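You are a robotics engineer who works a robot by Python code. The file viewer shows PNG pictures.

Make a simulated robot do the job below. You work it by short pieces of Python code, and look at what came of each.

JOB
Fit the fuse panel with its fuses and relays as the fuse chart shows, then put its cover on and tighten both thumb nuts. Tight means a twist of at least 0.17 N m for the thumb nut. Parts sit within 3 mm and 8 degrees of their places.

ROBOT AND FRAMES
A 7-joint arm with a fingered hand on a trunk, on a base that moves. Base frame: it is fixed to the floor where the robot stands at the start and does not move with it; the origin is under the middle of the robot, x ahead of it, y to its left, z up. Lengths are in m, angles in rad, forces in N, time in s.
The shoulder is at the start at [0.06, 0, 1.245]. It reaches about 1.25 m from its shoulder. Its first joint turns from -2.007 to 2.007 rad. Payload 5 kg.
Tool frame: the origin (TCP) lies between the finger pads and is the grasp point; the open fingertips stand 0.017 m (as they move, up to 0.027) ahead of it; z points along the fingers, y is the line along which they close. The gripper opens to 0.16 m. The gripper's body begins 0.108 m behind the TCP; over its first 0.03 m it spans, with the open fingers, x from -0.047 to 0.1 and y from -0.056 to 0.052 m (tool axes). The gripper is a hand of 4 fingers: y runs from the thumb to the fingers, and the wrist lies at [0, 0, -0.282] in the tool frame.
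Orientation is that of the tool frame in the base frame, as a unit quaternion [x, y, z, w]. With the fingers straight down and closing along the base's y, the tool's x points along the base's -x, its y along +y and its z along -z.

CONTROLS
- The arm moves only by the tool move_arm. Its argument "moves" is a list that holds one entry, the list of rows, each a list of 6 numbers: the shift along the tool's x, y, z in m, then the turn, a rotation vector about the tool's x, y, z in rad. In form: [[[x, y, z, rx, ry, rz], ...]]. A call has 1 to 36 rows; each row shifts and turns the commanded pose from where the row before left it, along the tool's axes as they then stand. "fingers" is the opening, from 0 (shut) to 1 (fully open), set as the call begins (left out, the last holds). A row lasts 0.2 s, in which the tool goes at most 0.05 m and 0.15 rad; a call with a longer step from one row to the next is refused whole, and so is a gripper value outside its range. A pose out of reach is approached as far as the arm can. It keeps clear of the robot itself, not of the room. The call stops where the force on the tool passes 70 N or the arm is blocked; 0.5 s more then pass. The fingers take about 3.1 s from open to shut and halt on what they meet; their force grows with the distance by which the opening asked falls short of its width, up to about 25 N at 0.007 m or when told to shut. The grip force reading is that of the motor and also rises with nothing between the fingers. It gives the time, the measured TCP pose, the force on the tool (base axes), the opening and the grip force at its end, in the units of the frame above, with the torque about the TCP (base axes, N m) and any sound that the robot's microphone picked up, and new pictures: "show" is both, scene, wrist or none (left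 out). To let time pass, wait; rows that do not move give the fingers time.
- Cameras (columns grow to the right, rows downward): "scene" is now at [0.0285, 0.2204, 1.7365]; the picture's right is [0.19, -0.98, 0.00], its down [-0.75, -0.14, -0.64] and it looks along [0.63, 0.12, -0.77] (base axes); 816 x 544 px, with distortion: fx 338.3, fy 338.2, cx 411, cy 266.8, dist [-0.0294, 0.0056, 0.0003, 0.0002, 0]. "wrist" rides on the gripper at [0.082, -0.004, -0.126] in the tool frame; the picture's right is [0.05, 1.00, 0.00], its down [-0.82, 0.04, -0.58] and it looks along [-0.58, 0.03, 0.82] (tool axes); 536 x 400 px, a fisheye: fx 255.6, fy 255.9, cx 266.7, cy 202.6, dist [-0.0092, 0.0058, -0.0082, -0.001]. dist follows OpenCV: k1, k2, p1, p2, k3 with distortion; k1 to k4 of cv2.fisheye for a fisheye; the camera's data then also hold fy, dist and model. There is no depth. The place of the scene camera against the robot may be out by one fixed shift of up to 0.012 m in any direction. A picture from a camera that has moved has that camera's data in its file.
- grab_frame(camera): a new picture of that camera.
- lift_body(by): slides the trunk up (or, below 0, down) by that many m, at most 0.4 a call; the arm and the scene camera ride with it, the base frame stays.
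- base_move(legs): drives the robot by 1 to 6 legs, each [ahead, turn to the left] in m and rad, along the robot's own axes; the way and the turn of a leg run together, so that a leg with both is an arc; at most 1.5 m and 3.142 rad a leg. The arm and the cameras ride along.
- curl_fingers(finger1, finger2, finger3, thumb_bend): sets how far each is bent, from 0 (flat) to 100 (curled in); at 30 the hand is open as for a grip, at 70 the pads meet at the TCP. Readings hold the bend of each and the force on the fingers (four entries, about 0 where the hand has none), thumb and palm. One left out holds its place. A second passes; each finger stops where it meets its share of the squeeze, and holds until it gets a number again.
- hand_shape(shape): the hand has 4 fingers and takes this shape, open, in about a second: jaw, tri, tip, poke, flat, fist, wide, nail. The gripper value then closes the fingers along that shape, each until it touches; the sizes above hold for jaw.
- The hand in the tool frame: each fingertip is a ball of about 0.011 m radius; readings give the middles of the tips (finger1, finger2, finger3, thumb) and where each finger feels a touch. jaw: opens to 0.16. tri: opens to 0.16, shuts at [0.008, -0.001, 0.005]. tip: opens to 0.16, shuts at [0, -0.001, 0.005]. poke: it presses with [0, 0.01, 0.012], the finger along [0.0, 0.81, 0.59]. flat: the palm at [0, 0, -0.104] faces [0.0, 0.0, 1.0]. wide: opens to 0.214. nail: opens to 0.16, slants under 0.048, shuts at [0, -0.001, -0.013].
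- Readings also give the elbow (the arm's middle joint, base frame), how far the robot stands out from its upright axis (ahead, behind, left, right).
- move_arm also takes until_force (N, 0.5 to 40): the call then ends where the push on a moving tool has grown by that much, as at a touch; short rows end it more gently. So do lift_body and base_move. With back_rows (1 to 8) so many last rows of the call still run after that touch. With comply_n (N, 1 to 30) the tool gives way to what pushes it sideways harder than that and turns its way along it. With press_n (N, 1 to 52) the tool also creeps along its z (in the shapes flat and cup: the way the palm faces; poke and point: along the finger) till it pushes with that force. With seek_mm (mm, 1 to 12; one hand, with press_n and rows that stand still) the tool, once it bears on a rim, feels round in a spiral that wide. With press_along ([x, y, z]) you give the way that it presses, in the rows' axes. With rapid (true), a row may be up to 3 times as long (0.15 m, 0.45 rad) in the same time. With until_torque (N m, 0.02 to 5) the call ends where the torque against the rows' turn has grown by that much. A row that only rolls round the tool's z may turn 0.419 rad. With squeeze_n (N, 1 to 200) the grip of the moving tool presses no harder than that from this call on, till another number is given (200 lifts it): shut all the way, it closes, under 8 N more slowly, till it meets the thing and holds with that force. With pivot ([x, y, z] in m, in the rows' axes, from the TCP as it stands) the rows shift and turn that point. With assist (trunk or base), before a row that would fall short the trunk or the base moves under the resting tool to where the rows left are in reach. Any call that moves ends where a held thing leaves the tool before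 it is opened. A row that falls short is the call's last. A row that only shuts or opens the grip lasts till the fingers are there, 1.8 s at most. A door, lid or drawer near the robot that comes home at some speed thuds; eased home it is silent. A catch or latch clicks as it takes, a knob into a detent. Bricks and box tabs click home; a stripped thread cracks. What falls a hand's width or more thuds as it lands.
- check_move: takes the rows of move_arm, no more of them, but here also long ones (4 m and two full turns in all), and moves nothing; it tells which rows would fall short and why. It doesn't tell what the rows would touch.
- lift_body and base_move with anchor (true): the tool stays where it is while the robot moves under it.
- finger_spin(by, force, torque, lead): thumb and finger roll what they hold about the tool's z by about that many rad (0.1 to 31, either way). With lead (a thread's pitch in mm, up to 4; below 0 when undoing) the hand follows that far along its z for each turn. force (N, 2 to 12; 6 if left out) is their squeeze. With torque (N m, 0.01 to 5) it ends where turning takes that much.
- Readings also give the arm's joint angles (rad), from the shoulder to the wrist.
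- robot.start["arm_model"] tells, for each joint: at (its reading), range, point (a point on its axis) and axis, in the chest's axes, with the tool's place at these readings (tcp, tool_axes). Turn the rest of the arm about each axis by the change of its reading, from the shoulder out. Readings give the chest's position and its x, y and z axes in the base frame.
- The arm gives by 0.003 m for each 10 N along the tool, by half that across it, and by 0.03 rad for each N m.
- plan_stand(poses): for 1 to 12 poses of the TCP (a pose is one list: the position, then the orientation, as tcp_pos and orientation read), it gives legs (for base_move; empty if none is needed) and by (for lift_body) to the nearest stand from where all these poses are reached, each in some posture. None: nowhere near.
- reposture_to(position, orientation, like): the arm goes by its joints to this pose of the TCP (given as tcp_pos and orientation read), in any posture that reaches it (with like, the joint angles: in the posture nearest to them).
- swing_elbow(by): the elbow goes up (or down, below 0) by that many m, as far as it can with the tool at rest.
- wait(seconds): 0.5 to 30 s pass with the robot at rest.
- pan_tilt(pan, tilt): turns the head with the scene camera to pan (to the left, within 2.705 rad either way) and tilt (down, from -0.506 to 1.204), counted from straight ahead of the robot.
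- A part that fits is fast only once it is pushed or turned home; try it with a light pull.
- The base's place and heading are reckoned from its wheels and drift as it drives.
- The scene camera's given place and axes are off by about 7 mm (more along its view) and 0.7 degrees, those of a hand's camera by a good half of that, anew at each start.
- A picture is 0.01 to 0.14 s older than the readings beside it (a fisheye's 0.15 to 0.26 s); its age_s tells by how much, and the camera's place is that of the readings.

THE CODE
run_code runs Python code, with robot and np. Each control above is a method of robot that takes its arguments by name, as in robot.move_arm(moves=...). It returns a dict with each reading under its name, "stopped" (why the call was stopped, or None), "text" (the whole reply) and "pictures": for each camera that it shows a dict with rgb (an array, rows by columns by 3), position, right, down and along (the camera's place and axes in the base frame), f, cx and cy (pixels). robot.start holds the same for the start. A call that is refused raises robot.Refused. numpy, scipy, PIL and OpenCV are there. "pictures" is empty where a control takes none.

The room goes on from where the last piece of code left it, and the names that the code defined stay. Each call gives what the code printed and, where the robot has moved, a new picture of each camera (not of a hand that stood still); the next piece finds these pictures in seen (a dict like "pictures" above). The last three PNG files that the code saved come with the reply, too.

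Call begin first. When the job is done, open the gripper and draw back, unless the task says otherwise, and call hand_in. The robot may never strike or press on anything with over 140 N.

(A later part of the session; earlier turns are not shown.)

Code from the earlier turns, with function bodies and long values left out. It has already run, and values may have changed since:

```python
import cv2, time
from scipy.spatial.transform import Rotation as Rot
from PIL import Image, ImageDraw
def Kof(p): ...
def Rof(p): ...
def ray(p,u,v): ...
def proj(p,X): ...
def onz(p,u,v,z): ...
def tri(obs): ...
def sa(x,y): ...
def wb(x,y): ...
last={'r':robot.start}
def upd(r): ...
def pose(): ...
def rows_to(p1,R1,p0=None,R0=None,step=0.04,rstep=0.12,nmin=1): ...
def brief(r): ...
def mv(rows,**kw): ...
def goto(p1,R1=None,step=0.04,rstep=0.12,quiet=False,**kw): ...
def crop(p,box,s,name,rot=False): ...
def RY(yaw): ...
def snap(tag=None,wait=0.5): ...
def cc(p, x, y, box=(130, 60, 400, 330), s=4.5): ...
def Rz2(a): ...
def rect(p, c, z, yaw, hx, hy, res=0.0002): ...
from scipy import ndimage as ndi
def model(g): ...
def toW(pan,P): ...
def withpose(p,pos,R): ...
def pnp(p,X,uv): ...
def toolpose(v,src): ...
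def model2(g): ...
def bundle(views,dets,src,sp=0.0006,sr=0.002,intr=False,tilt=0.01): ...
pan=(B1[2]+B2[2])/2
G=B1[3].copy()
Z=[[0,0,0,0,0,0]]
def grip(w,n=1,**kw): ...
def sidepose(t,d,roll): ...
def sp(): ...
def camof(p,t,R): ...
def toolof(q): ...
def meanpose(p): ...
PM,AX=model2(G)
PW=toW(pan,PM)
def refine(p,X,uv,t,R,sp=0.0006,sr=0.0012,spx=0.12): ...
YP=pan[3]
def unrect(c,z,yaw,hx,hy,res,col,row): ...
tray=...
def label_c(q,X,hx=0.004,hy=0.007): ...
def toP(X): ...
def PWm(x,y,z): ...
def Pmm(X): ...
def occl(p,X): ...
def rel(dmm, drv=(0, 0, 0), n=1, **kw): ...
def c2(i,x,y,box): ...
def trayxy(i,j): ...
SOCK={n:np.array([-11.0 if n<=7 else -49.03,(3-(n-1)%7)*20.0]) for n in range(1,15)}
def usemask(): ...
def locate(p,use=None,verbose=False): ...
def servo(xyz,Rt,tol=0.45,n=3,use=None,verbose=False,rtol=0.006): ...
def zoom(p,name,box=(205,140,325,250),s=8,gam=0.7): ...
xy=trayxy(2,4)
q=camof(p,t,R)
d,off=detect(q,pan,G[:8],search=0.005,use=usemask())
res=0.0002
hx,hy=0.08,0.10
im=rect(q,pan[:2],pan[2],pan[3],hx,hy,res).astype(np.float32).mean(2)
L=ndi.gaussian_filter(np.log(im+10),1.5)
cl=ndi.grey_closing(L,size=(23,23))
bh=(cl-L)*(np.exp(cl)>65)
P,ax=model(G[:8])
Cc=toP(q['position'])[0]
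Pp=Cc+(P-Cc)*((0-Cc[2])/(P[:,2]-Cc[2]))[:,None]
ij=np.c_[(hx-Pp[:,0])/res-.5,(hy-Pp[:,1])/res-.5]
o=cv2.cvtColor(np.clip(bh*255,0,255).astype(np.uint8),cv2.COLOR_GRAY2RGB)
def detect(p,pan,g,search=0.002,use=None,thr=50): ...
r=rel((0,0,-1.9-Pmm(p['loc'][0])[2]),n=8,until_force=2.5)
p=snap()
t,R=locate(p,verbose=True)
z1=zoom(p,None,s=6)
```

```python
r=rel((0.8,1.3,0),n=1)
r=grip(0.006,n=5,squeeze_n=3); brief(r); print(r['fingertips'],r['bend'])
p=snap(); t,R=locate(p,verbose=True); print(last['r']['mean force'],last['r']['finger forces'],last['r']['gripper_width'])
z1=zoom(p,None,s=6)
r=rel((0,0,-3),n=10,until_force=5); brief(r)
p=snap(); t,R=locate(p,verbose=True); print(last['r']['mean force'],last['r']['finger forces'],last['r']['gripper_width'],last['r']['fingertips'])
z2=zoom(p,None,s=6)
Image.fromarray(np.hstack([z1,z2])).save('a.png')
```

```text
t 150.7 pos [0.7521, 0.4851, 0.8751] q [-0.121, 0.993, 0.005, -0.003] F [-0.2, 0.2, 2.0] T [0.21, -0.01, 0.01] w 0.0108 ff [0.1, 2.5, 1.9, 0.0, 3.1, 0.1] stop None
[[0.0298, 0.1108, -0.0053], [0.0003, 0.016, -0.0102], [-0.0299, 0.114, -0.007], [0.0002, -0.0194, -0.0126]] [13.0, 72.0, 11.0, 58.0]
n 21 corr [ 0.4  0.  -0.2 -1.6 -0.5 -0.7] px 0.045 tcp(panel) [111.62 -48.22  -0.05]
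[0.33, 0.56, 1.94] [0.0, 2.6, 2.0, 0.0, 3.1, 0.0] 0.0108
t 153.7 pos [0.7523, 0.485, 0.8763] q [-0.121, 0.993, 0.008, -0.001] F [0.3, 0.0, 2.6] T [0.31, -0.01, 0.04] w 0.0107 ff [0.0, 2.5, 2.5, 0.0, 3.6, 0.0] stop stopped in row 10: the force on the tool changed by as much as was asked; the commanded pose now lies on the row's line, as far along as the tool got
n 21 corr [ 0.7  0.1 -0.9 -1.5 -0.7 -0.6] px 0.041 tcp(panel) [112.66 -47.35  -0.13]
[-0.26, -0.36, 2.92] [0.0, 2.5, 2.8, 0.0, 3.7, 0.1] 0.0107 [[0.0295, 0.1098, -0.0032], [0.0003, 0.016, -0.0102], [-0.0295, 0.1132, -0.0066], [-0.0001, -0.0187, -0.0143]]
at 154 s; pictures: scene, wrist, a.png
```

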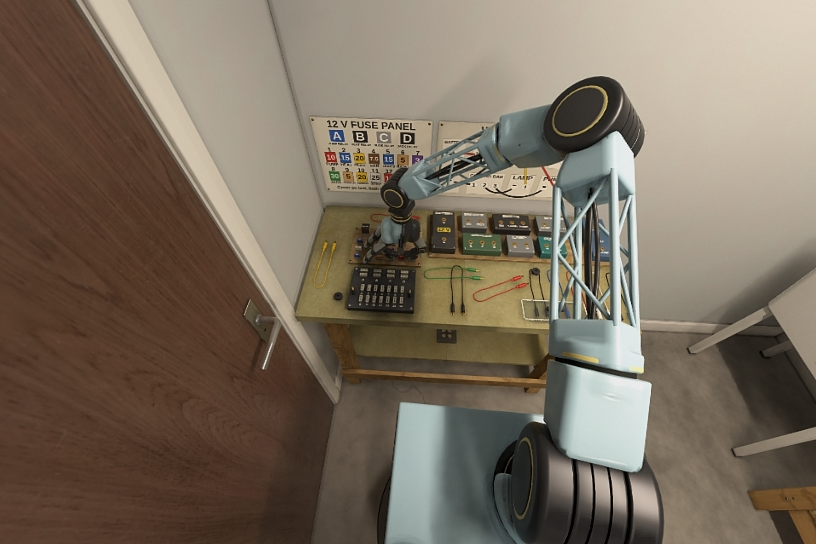

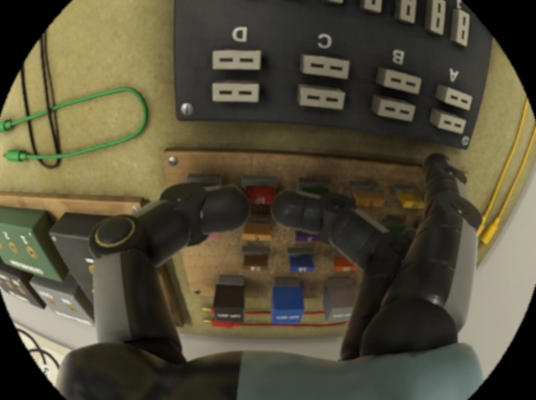

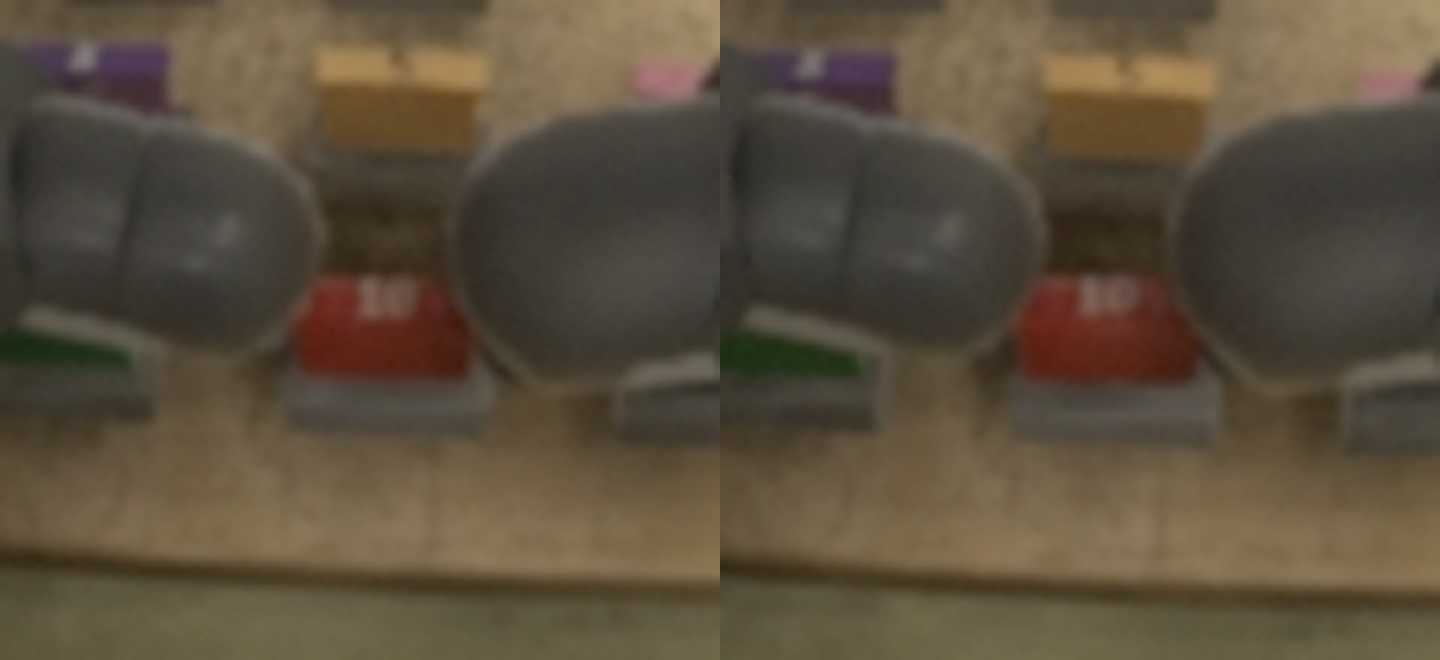

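```python
print(last['r']['text'])
r=upd(robot.curl_fingers(finger1=0,finger3=0)); print(r['text'])
p=snap(); t,R=locate(p,verbose=True); print(last['r']['mean force'],last['r']['finger forces'],last['r']['gripper_width'],last['r']['fingertips'])
zoom(p,'a.png',s=6)
```

```text
t: 154.2
tcp_pos: [0.7523, 0.4851, 0.8762]
orientation: [-0.121, 0.993, 0.008, -0.001]
ft_force: [-0.6, -0.3, 2.0]
mean force: [-0.26, -0.36, 2.92]
wrist_torque: [0.3, 0.02, 0.05]
gripper_width: 0.0107
gripper_force: 2.5
shape: nail
bend: [15.0, 72.0, 12.0, 58.0]
finger forces: [0.0, 2.5, 2.8, 0.0, 3.7, 0.1]
fingertips: [[0.0295, 0.1098, -0.0032], [0.0003, 0.016, -0.0102], [-0.0295, 0.1132, -0.0066], [-0.0001, -0.0187, -0.0143]]
touch: [-, [-0.0004, 0.0092, -0.0025], [-0.0305, 0.1131, -0.001], [0.0, -0.0104, -0.0019]]
joint angles: [0.145, 1.096, 0.824, 1.716, -1.054, 0.831, -0.431]
elbow: [0.6503, 0.1386, 1.4476]
trunk travel left (down, up): [-0.601, 0.389]
robot x, y, heading: [0.1417, 0.0647, 0.208]
stands out: [0.748, 0.31, 0.417, 0.35]
chest position: [0.1359, 0.0669, 1.2465]
chest axes: [[0.9796, 0.2011, 0.0], [-0.2011, 0.9796, -0.0001], [0.0, 0.0001, 1.0]]
head pan, tilt: [0.099, 0.948]
t: 155.0
tcp_pos: [0.7531, 0.4858, 0.8753]
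orientation: [-0.121, 0.993, 0.004, -0.002]
ft_force: [-0.4, -0.8, -0.3]
mean force: [-0.36, -0.14, 1.28]
wrist_torque: [0.0, 0.01, 0.01]
gripper_width: 0.1228
gripper_force: 2.8
shape: fingers
bend: [10.0, 72.0, 5.0, 58.0]
finger forces: [0.0, 2.5, 0.0, 0.0, 3.7, 0.0]
fingertips: [[0.0303, 0.1161, -0.008], [0.0003, 0.016, -0.0102], [-0.0308, 0.1199, -0.0118], [-0.0001, -0.0187, -0.0143]]
touch: [-, [0.0001, 0.0087, -0.0019], -, [0.0001, -0.0094, -0.0023]]
joint angles: [0.14, 1.098, 0.82, 1.71, -1.052, 0.84, -0.431]
elbow: [0.6532, 0.139, 1.4468]
trunk travel left (down, up): [-0.601, 0.389]
robot x, y, heading: [0.1417, 0.0647, 0.208]
stands out: [0.748, 0.31, 0.424, 0.35]
chest position: [0.136, 0.067, 1.2465]
chest axes: [[0.9796, 0.2012, -0.0001], [-0.2012, 0.9796, -0.0001], [0.0001, 0.0002, 1.0]]
head pan, tilt: [0.099, 0.948]
n 21 corr [ 0.1 -0.1 -0.8  0.8 -1.3 -0.8] px 0.053 tcp(panel) [112.7  -47.29  -1.07]
[-0.48, -0.07, 0.55] [0.1, 2.6, 0.1, 0.0, 3.6, 0.1] 0.1236 [[0.0303, 0.1175, -0.0081], [0.0003, 0.016, -0.0102], [-0.0296, 0.1215, -0.0115], [-0.0001, -0.0187, -0.0143]]
at 156 s; pictures: scene, wrist, a.png
```

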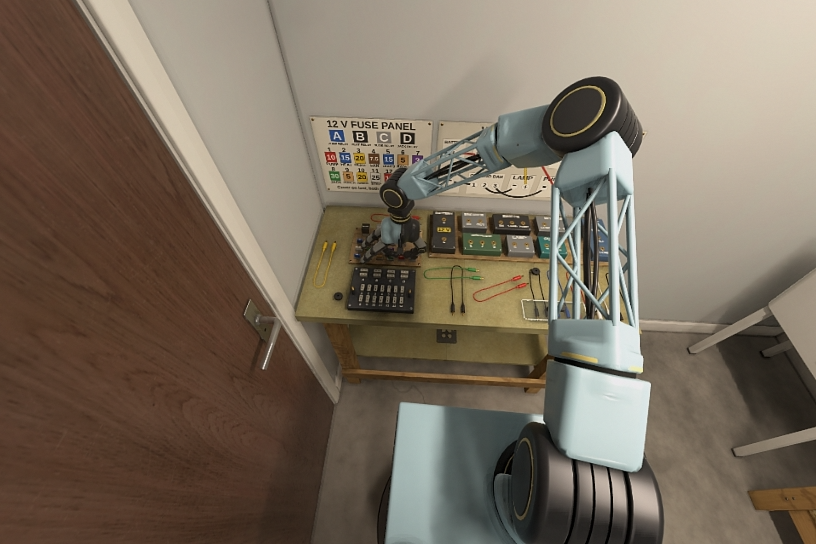

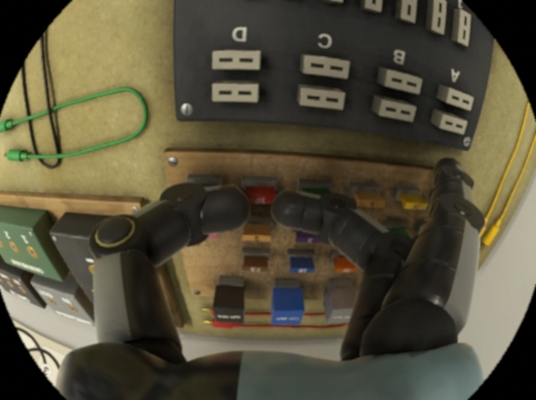

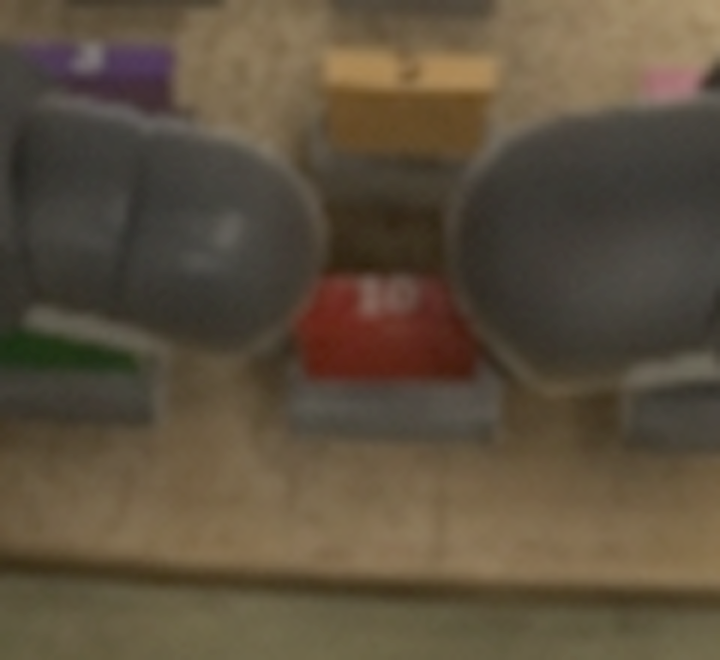

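```python
def stat(p=None):
    r=last['r']; print('  F',r.get('mean force',r['ft_force']),'T',r['wrist_torque'],'ff',r['finger forces'],'gf',r['gripper_force'],'w',r['gripper_width'],'bend',r['bend'],'touch',r.get('touch'),r.get('sound',''))
r=upd(robot.curl_fingers(finger1=0,finger3=0)); stat()
r=rel((0,-0.8,-3),n=10,until_force=5); brief(r)
p=snap(); t,R=locate(p,verbose=True); stat(); z1=zoom(p,None,s=6)
r=mv(Z*4,squeeze_n=12); stat()
p=snap(); t,R=locate(p,verbose=True); stat(); z2=zoom(p,None,s=6)
Image.fromarray(np.hstack([z1,z2])).save('a.png')
```

```text
F [-0.19, -0.12, 0.82] T [-0.02, 0.0, 0.02] ff [0.0, 2.6, 0.0, 0.1, 3.5, 0.0] gf 3.7 w 0.1258 bend [6.0, 72.0, 2.0, 58.0] touch [None, [-0.0002, 0.01, -0.0022], None, [0.0003, -0.0098, -0.0021]] 
t 158.1 pos [0.7535, 0.4845, 0.8742] q [-0.121, 0.993, 0.003, -0.002] F [0.3, -0.1, 1.8] T [-0.05, -0.02, -0.02] w 0.1233 ff [0.0, 2.2, 0.1, 0.1, 4.7, 0.0] stop stopped in row 7: the held thing left the tool; the commanded pose is now the measured one
n 21 corr [-0.  -0.4 -0.1 -0.2 -0.5 -0. ] px 0.046 tcp(panel) [112.85 -48.24  -1.42]
  F [-0.46, 0.47, 0.99] T [0.06, -0.01, 0.02] ff [0.0, 2.2, 0.6, 0.1, 3.8, 0.1] gf 3.4 w 0.1194 bend [11.0, 72.0, 4.0, 58.0] touch [None, [0.0002, 0.0091, -0.0019], [-0.0301, 0.1156, -0.0025], [-0.001, -0.012, -0.0015]] 
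  F [-0.42, 0.92, 0.56] T [-0.07, 0.03, -0.02] ff [0.0, 2.1, 0.1, 0.0, 4.4, 0.0] gf 3.3 w 0.1253 bend [7.0, 72.0, 0.0, 58.0] touch [None, [0.0001, 0.0098, -0.0015], None, [-0.0004, -0.014, -0.0021]] 
n 21 corr [-0.1 -0.3 -0.1 -0.1 -0.6 -0. ] px 0.045 tcp(panel) [112.83 -48.25  -1.4 ]
  F [-0.79, 0.52, 0.84] T [0.01, -0.01, 0.02] ff [0.1, 2.1, 0.1, 0.1, 3.8, 0.0] gf 3.2 w 0.1288 bend [3.0, 72.0, 0.0, 58.0] touch [None, [-0.0005, 0.0092, -0.0025], None, [-0.0004, -0.0125, -0.002]]
at 161 s; pictures: scene, wrist, a.png
```

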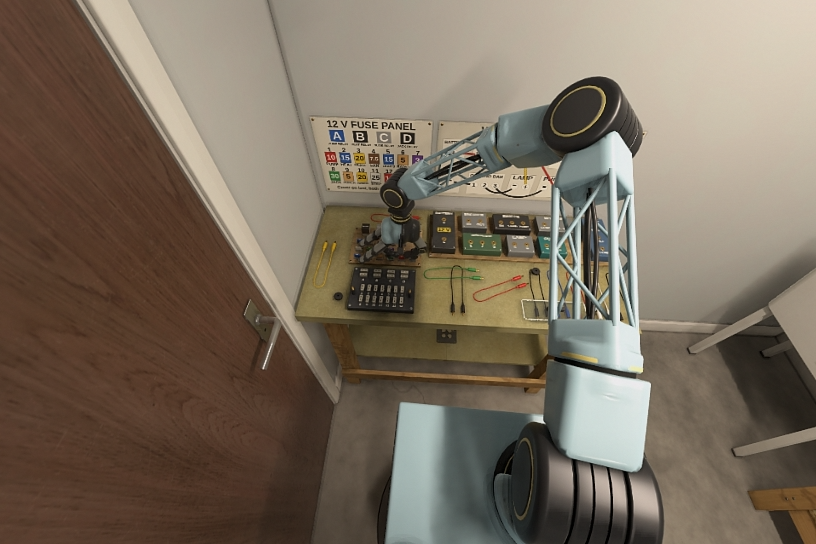

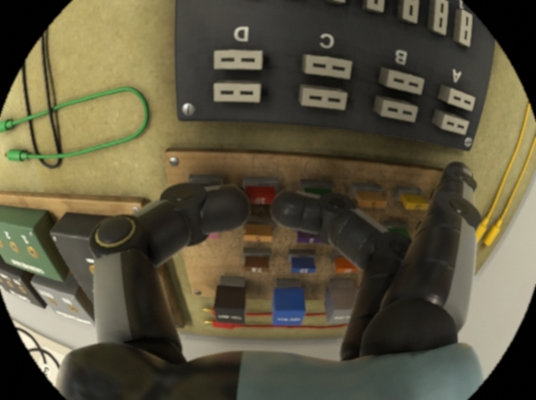

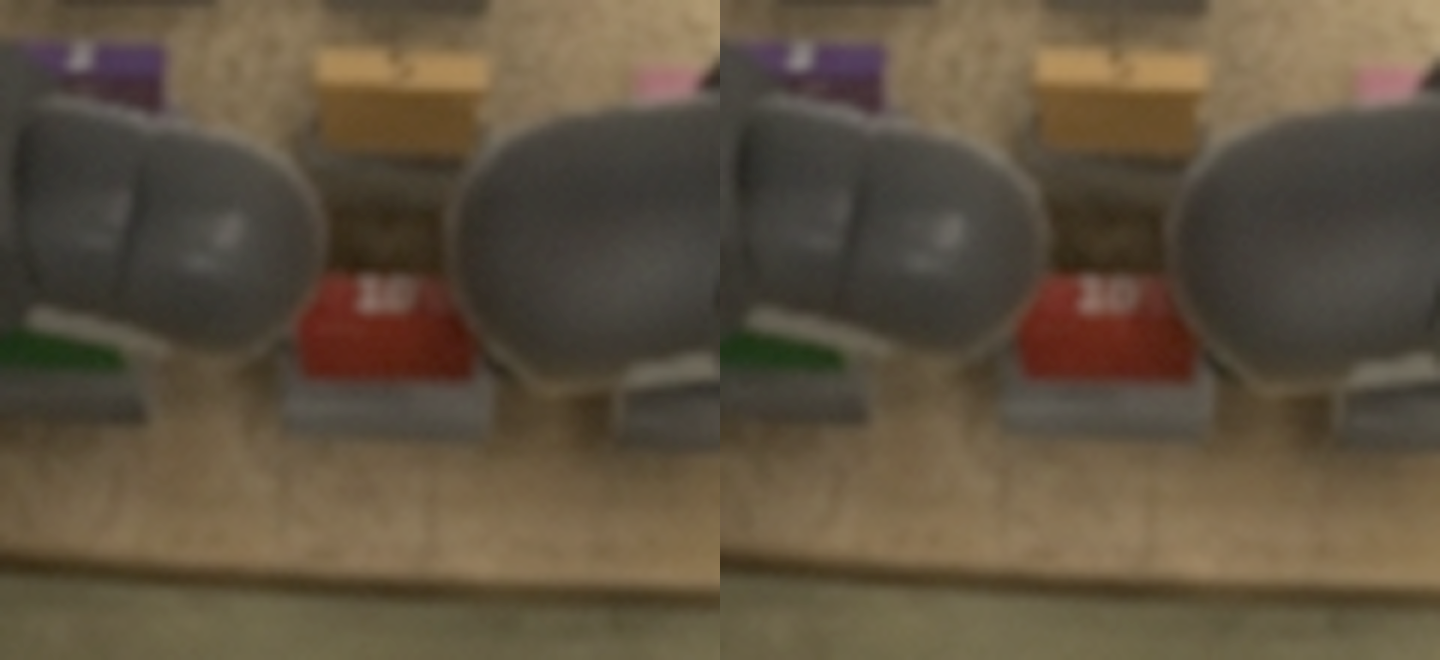

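```python
r=grip(0.008,n=1,squeeze_n=200); stat(); print(r['shape'],r['fingertips'])
for k in range(3):
    r=upd(robot.wait(seconds=0.5)); stat()
p=snap(); t,R=locate(p,verbose=True); stat(); print(last['r']['fingertips']); zoom(p,'a.png',s=6)
```

```text
F [-0.62, 0.02, 0.77] T [0.0, 0.0, 0.01] ff [0.0, 2.8, 0.0, 0.0, 3.6, 0.0] gf 0.0 w 0.0097 bend [2.0, 72.0, 1.0, 59.0] touch [None, [0.0001, 0.0087, -0.0018], None, [-0.0001, -0.0097, -0.0014]] 
nail [[0.0303, 0.1251, -0.0146], [0.0003, 0.016, -0.0102], [-0.0293, 0.1255, -0.0153], [0.0001, -0.0176, -0.0123]]
  F [-0.37, -0.79, 1.46] T [0.0, 0.0, -0.02] ff [0.1, 4.2, 0.0, 0.0, 5.1, 0.0] gf 0.2 w 0.0094 bend [2.0, 72.0, 1.0, 59.0] touch [None, [0.0001, 0.0105, -0.0019], None, [0.0004, -0.0089, -0.0014]] 
  F [-0.09, -0.72, 1.74] T [0.0, 0.01, 0.02] ff [0.0, 5.6, 0.0, 0.0, 6.2, 0.0] gf 0.2 w 0.009 bend [2.0, 72.0, 1.0, 59.0] touch [None, [-0.0002, 0.01, -0.0018], None, [0.0007, -0.0093, -0.0009]] 
  F [0.14, -0.82, 1.85] T [0.01, 0.0, -0.01] ff [0.0, 6.8, 0.1, 0.0, 7.5, 0.1] gf 0.0 w 0.0089 bend [2.0, 72.0, 1.0, 59.0] touch [None, [-0.0005, 0.0107, -0.0017], None, [-0.0002, -0.0092, -0.0009]] 
n 21 corr [-0.1 -0.3 -0.2 -0.1 -0.3  0.3] px 0.05 tcp(panel) [112.81 -48.42  -1.1 ]
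  F [-0.19, -0.6, 2.05] T [0.02, -0.01, 0.0] ff [0.0, 8.5, 0.0, 0.0, 9.0, 0.0] gf 0.1 w 0.0089 bend [2.0, 72.0, 1.0, 59.0] touch [None, [-0.0002, 0.0103, -0.0018], None, [-0.0001, -0.0093, -0.0013]] 
[[0.0303, 0.1251, -0.0146], [0.0003, 0.016, -0.0102], [-0.0293, 0.1255, -0.0153], [0.0001, -0.0176, -0.0123]]
at 164 s; pictures: scene, wrist, a.png
```

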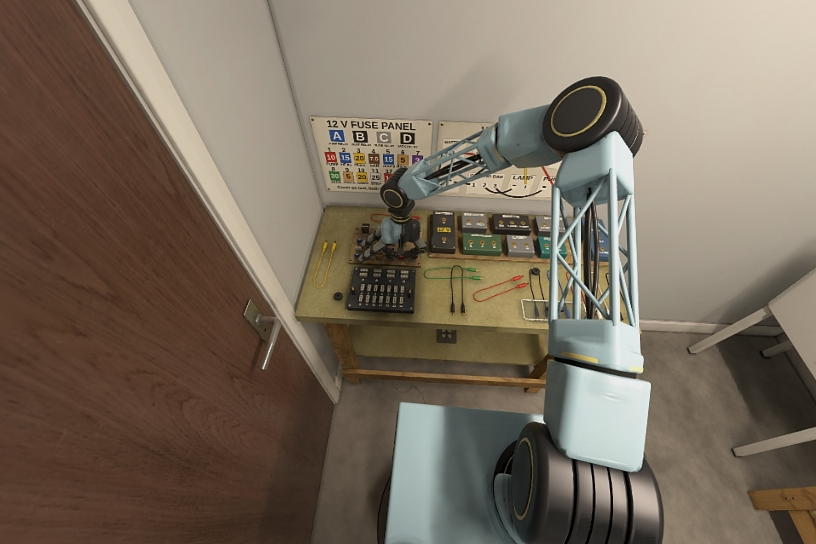

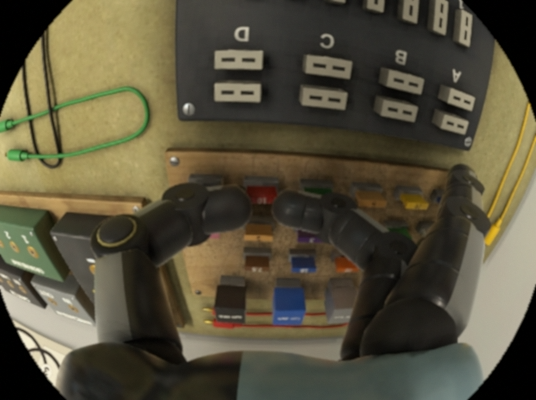

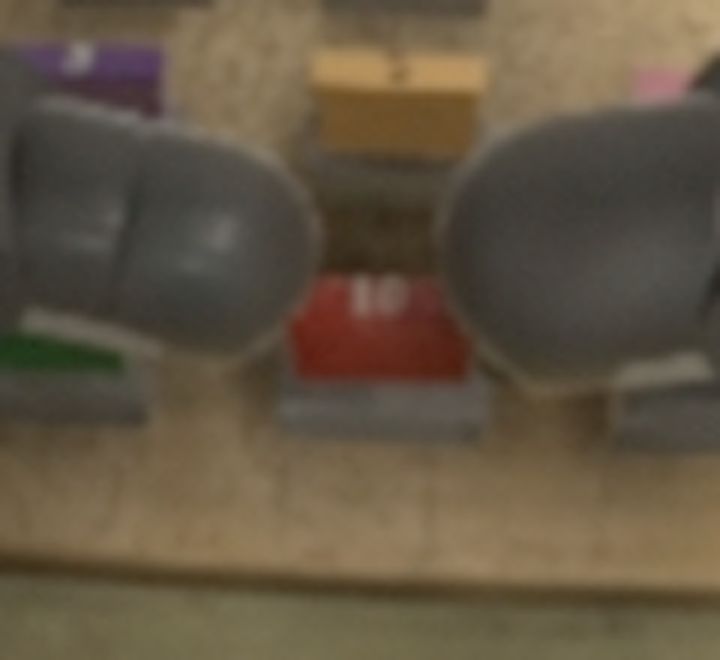

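```python
for k in range(3):
    r=upd(robot.wait(seconds=1.0)); stat()
r=rel((0,0,3),n=4); brief(r); stat()
r=rel((0,0,9),n=5); brief(r); stat()
p=snap(); t,R=locate(p,verbose=True); stat(); zoom(p,'a.png',s=8)
```

```text
F [-0.21, -0.61, 1.33] T [0.03, 0.04, -0.02] ff [0.0, 11.0, 0.1, 0.0, 11.2, 0.0] gf 0.1 w 0.009 bend [2.0, 72.0, 1.0, 59.0] touch [None, [0.0001, 0.0095, -0.002], None, [0.0002, -0.0088, -0.0012]] 
  F [0.23, -0.29, 0.77] T [-0.02, -0.03, 0.03] ff [0.0, 12.7, 0.1, 0.0, 13.0, 0.0] gf 0.0 w 0.0089 bend [2.0, 72.0, 1.0, 59.0] touch [None, [0.0001, 0.0098, -0.0017], None, [-0.0001, -0.0096, -0.0013]] 
  F [-0.33, -0.32, 0.48] T [-0.01, -0.01, 0.01] ff [0.0, 14.7, 0.1, 0.0, 15.1, 0.0] gf 0.1 w 0.0087 bend [2.0, 72.0, 1.0, 59.0] touch [None, [-0.0005, 0.0104, -0.0019], None, [-0.0005, -0.0083, -0.0008]] 
t 168.8 pos [0.7537, 0.4852, 0.8768] q [-0.121, 0.993, 0.003, -0.002] F [0.8, -0.2, -0.3] T [-0.02, -0.02, -0.05] w 0.0085 ff [0.1, 17.6, 0.0, 0.0, 17.7, 0.1] stop None
  F [0.8, -0.2, -0.3] T [-0.02, -0.02, -0.05] ff [0.1, 17.6, 0.0, 0.0, 17.7, 0.1] gf 0.1 w 0.0085 bend [2.0, 72.0, 1.0, 59.0] touch [None, [-0.0002, 0.0098, -0.0019], None, [0.0001, -0.0086, -0.0003]] 
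t 170.3 pos [0.7533, 0.486, 0.8861] q [-0.121, 0.993, 0.003, -0.002] F [0.3, -0.2, 0.3] T [0.04, 0.0, -0.03] w 0.0084 ff [0.0, 20.8, 0.1, 0.1, 20.9, 0.1] stop None
  F [0.3, -0.2, 0.3] T [0.04, 0.0, -0.03] ff [0.0, 20.8, 0.1, 0.1, 20.9, 0.1] gf 0.0 w 0.0084 bend [2.0, 72.0, 1.0, 59.0] touch [None, [0.0003, 0.0097, -0.002], None, [0.0, -0.0092, -0.0006]] 
n 21 corr [ 0.1 -0.3  0.3 -0.5 -1.5 -0.3] px 0.067 tcp(panel) [112.71 -47.91  10.85]
  F [0.24, 0.56, -0.22] T [0.04, 0.03, 0.02] ff [0.0, 22.5, 0.1, 0.1, 22.7, 0.0] gf 0.0 w 0.0084 bend [2.0, 72.0, 1.0, 59.0] touch [None, [-0.0001, 0.0094, -0.0008], None, [0.0006, -0.0087, -0.0011]]
at 171 s; pictures: scene, wrist, a.png
```

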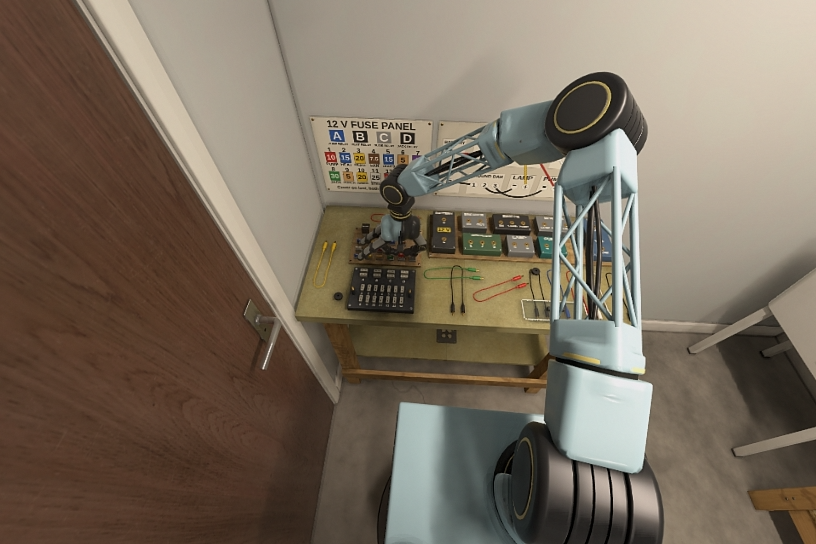

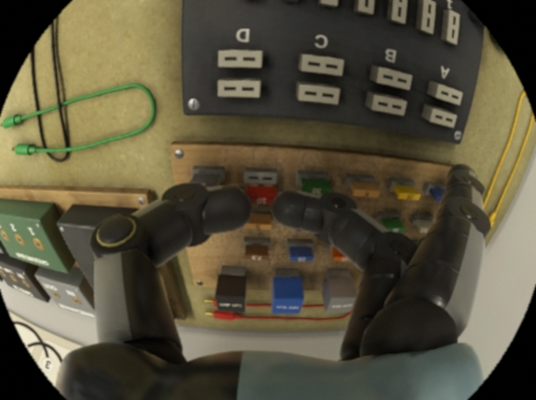

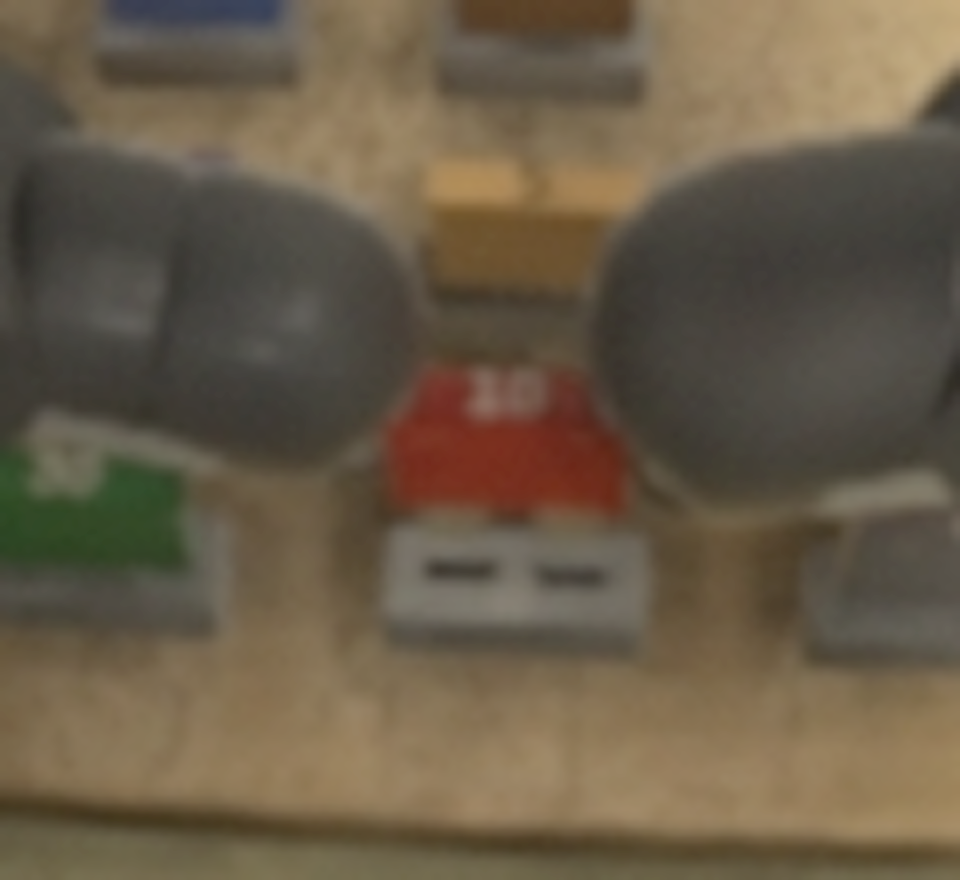

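```python
pref=p
r=rel((0,-0.4,-10),n=10,until_force=4); brief(r); stat()
for k in range(4):
    r=upd(robot.wait(seconds=1.5)); stat()
p=snap(); t,R=locate(p,verbose=True); stat(); print(last['r']['fingertips']); zoom(p,'a.png',s=8)
```

```text
t 173.2 pos [0.7536, 0.4846, 0.8765] q [-0.121, 0.993, 0.003, -0.002] F [-0.4, -0.4, 0.6] T [-0.02, 0.01, 0.0] w 0.0084 ff [0.0, 27.6, 0.0, 0.0, 28.6, 0.1] stop None
  F [-0.4, -0.4, 0.6] T [-0.02, 0.01, 0.0] ff [0.0, 27.6, 0.0, 0.0, 28.6, 0.1] gf 0.0 w 0.0084 bend [2.0, 72.0, 1.0, 59.0] touch [None, [-0.0004, 0.01, -0.0019], None, [-0.0005, -0.009, -0.0009]] 
  F [0.12, -0.8, -0.03] T [-0.02, 0.02, 0.01] ff [0.0, 29.4, 0.1, 0.0, 30.5, 0.1] gf 0.1 w 0.0081 bend [2.0, 72.0, 1.0, 59.0] touch [None, [-0.0003, 0.0104, -0.002], None, [-0.0006, -0.0095, -0.0016]] 
  F [0.19, -1.14, -0.03] T [-0.01, -0.02, 0.01] ff [0.0, 30.8, 0.1, 0.0, 32.4, 0.1] gf 0.0 w 0.0078 bend [2.0, 72.0, 1.0, 59.0] touch [None, [0.0006, 0.0106, -0.0021], None, [-0.0002, -0.0094, -0.0014]] 
  F [0.45, -1.5, -0.17] T [0.0, 0.01, 0.0] ff [0.0, 30.2, 0.0, 0.1, 32.0, 0.1] gf 0.1 w 0.0077 bend [2.0, 72.0, 1.0, 59.0] touch [None, [0.0003, 0.0099, -0.0017], None, [0.0001, -0.0094, -0.001]] 
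  F [0.4, -1.28, -0.12] T [-0.05, 0.0, 0.01] ff [0.1, 29.3, 0.0, 0.1, 31.0, 0.0] gf 0.1 w 0.0078 bend [2.0, 72.0, 1.0, 59.0] touch [None, [0.0005, 0.01, -0.002], None, [0.0, -0.0086, -0.0008]] 
n 21 corr [-0.1  0.4 -0.7 -1.  -0.7 -0.6] px 0.039 tcp(panel) [112.77 -48.43   0.4 ]
  F [0.68, -1.4, -0.27] T [0.01, -0.01, 0.0] ff [0.0, 29.2, 0.1, 0.2, 31.1, 0.0] gf 0.0 w 0.0078 bend [2.0, 72.0, 1.0, 59.0] touch [None, [0.0002, 0.0098, -0.0016], None, [0.0004, -0.0096, -0.0014]] 
[[0.0303, 0.1251, -0.0146], [0.0003, 0.016, -0.0102], [-0.0293, 0.1255, -0.0153], [0.0009, -0.0167, -0.0138]]
at 180 s; pictures: scene, wrist, a.png
```

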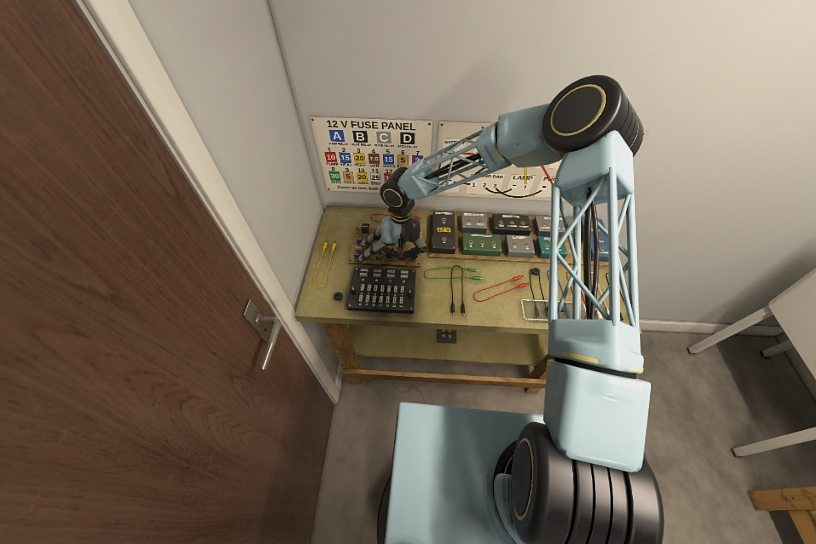

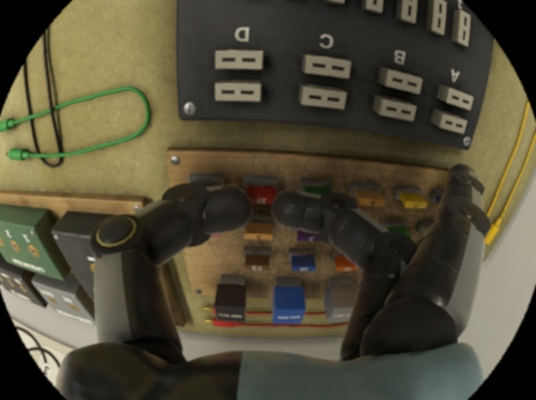

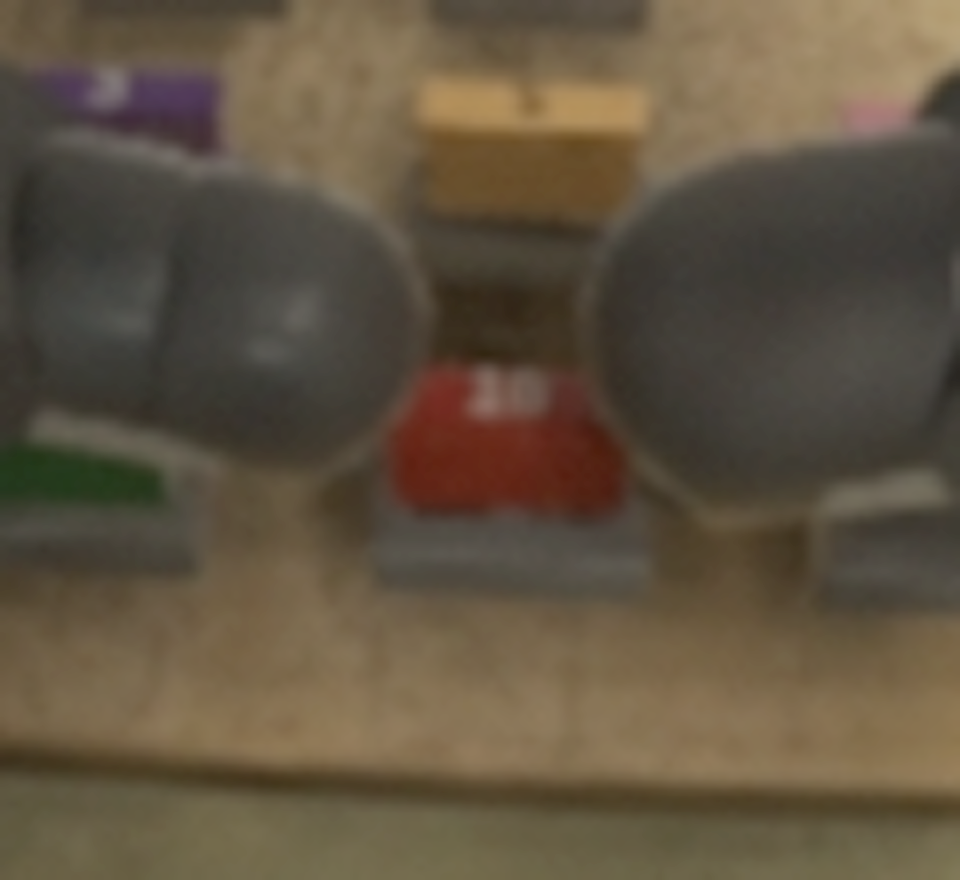

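```python
RI=RY(YP-np.pi/2)
r=rel((0,0,12),n=4); r=rel((0,0,50),n=2)
r=goto(PWm(20,-20,65),RI,rstep=0.13)
tg=SOCK[12]+np.array([1.0,-0.45])
r=goto(PWm(*tg,55),RI); r=goto(PWm(*tg,30),RI,step=0.02)
p=servo([*tg,26],RI,verbose=True); stat()
def toolrect(p,x,yr=(-16,16),zr=(-12,26),res=0.04):
    q=camof(p,np.zeros(3),Rot.identity())
    Y,Zz=np.meshgrid(np.arange(yr[1],yr[0],-res)-res/2,np.arange(zr[0],zr[1],res)+res/2)
    uv=proj(q,np.c_[np.full(Y.size,x),Y.ravel(),Zz.ravel()]/1000).astype(np.float32)
    return cv2.remap(p['rgb'],uv[:,0].reshape(Y.shape),uv[:,1].reshape(Y.shape),cv2.INTER_CUBIC)
def gam(im,g=0.7): return (255*(im/255.)**g).astype(np.uint8)
zoom(p,'a.png'); Image.fromarray(gam(toolrect(p,0.45))).save('b.png')
```

```text
t 184.9 pos [0.6573, 0.489, 0.942] q [0.618, 0.787, 0.001, -0.001] F [0.2, -0.5, -0.6] T [-0.03, 0.03, 0.01] w 0.0082 ff [0.0, 0.1, 0.1, 0.1, 0.1, 0.0] stop None
t 185.8 pos [0.5873, 0.4718, 0.9279] q [0.617, 0.787, -0.001, 0.005] F [-0.2, 0.4, -0.1] T [-0.01, 0.03, -0.05] w 0.0082 ff [0.0, 0.0, 0.0, 0.0, 0.1, 0.0] stop None
t 186.7 pos [0.5909, 0.4723, 0.9069] q [0.616, 0.788, 0.0, 0.0] F [0.5, 0.8, 0.0] T [0.04, -0.02, -0.02] w 0.0082 ff [0.0, 0.0, 0.1, 0.0, 0.1, 0.0] stop None
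n 34 corr [ 0.1 -0.2  0.1 -0.2  0.3 -0.4] px 0.059 tcp(panel) [-46.86 -21.69  30.42]
n 32 corr [ 0.6 -1.5 -0.5 -0.7 -0.3 -0.2] px 0.066 tcp(panel) [-47.35 -19.9   26.13]
n 32 corr [ 0.6 -1.5 -0.5 -0.6 -0.3 -0.1] px 0.071 tcp(panel) [-47.36 -19.93  26.08]
n 31 corr [-0.3 -0.6 -0.3 -0.9  0.7 -1.1] px 0.081 tcp(panel) [-48.8  -19.73  26.85]
at [-48.8  -19.73  26.85] rot err [-0.0008 -0.0007 -0.0016] iters 3
  F [0.22, 0.15, -0.26] T [-0.03, 0.02, 0.03] ff [0.0, 0.0, 0.0, 0.0, 0.0, 0.0] gf 0.1 w 0.0082 bend [2.0, 73.0, 1.0, 59.0] touch None
at 190 s; pictures: scene, wrist, a.png, b.png
```

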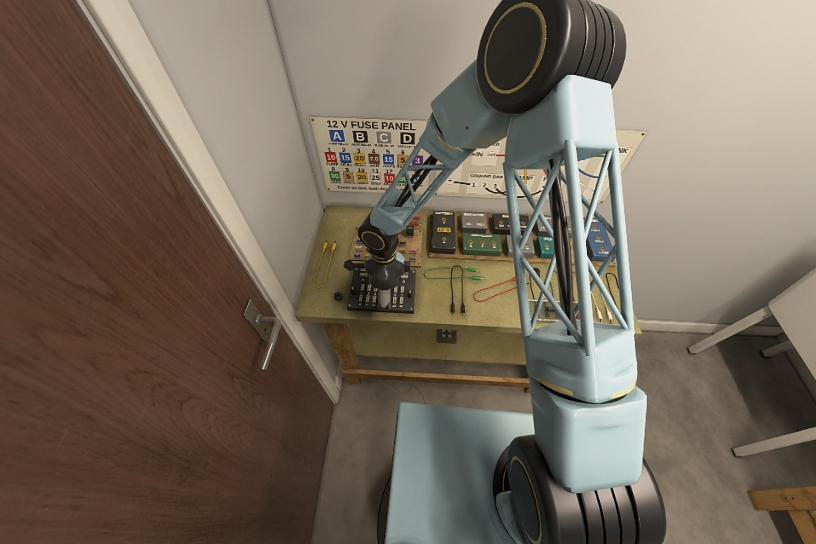

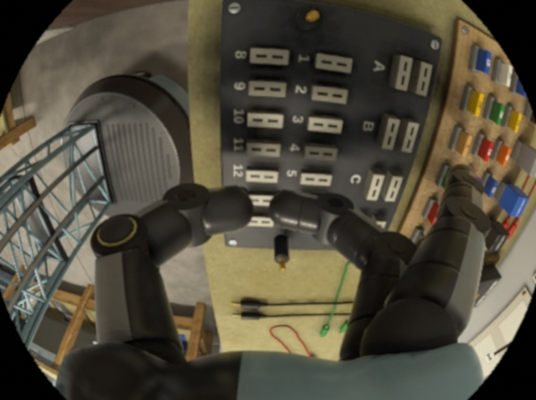

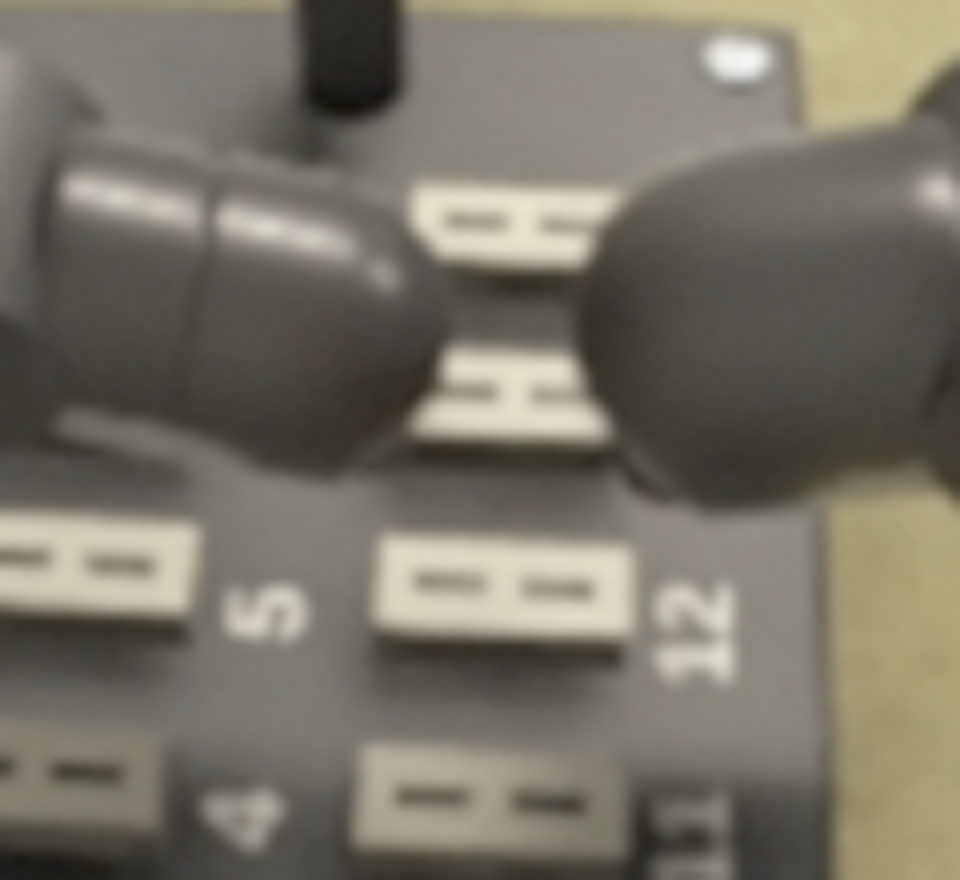

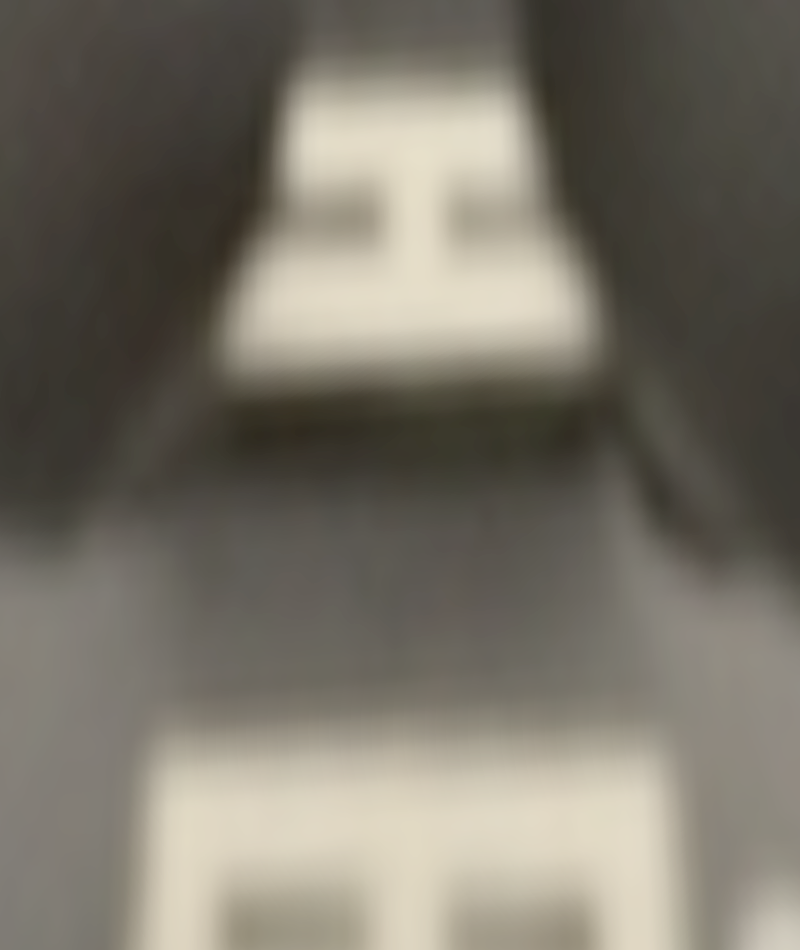

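```python
r=rel((0,0,70),n=3)
r=goto(PWm(100,-20,110),RY(YP),fingers=1.0,rstep=0.13)
p=snap(wait=1.0); t,R=locate(p,verbose=True)
crop(p,(100,20,440,340),4,'a.png',True)
S=robot.grab_frame(camera='scene')['pictures']['scene']
crop(S,(280,190,520,400),5,'b.png')
```

```text
t 194.2 pos [0.7321, 0.5071, 0.9849] q [-0.12, 0.993, 0.0, -0.002] F [0.1, 0.9, -0.2] T [0.01, 0.02, 0.0] w 0.1597 ff [0.0, 0.0, 0.0, 0.0, 0.0, 0.1] stop None
n 30 corr [ 1.6  0.3 -0.6 -0.5 -0.8 -1. ] px 0.051 tcp(panel) [ 98.71 -21.2  109.33]
at 195 s; pictures: scene, wrist, a.png, b.png
```

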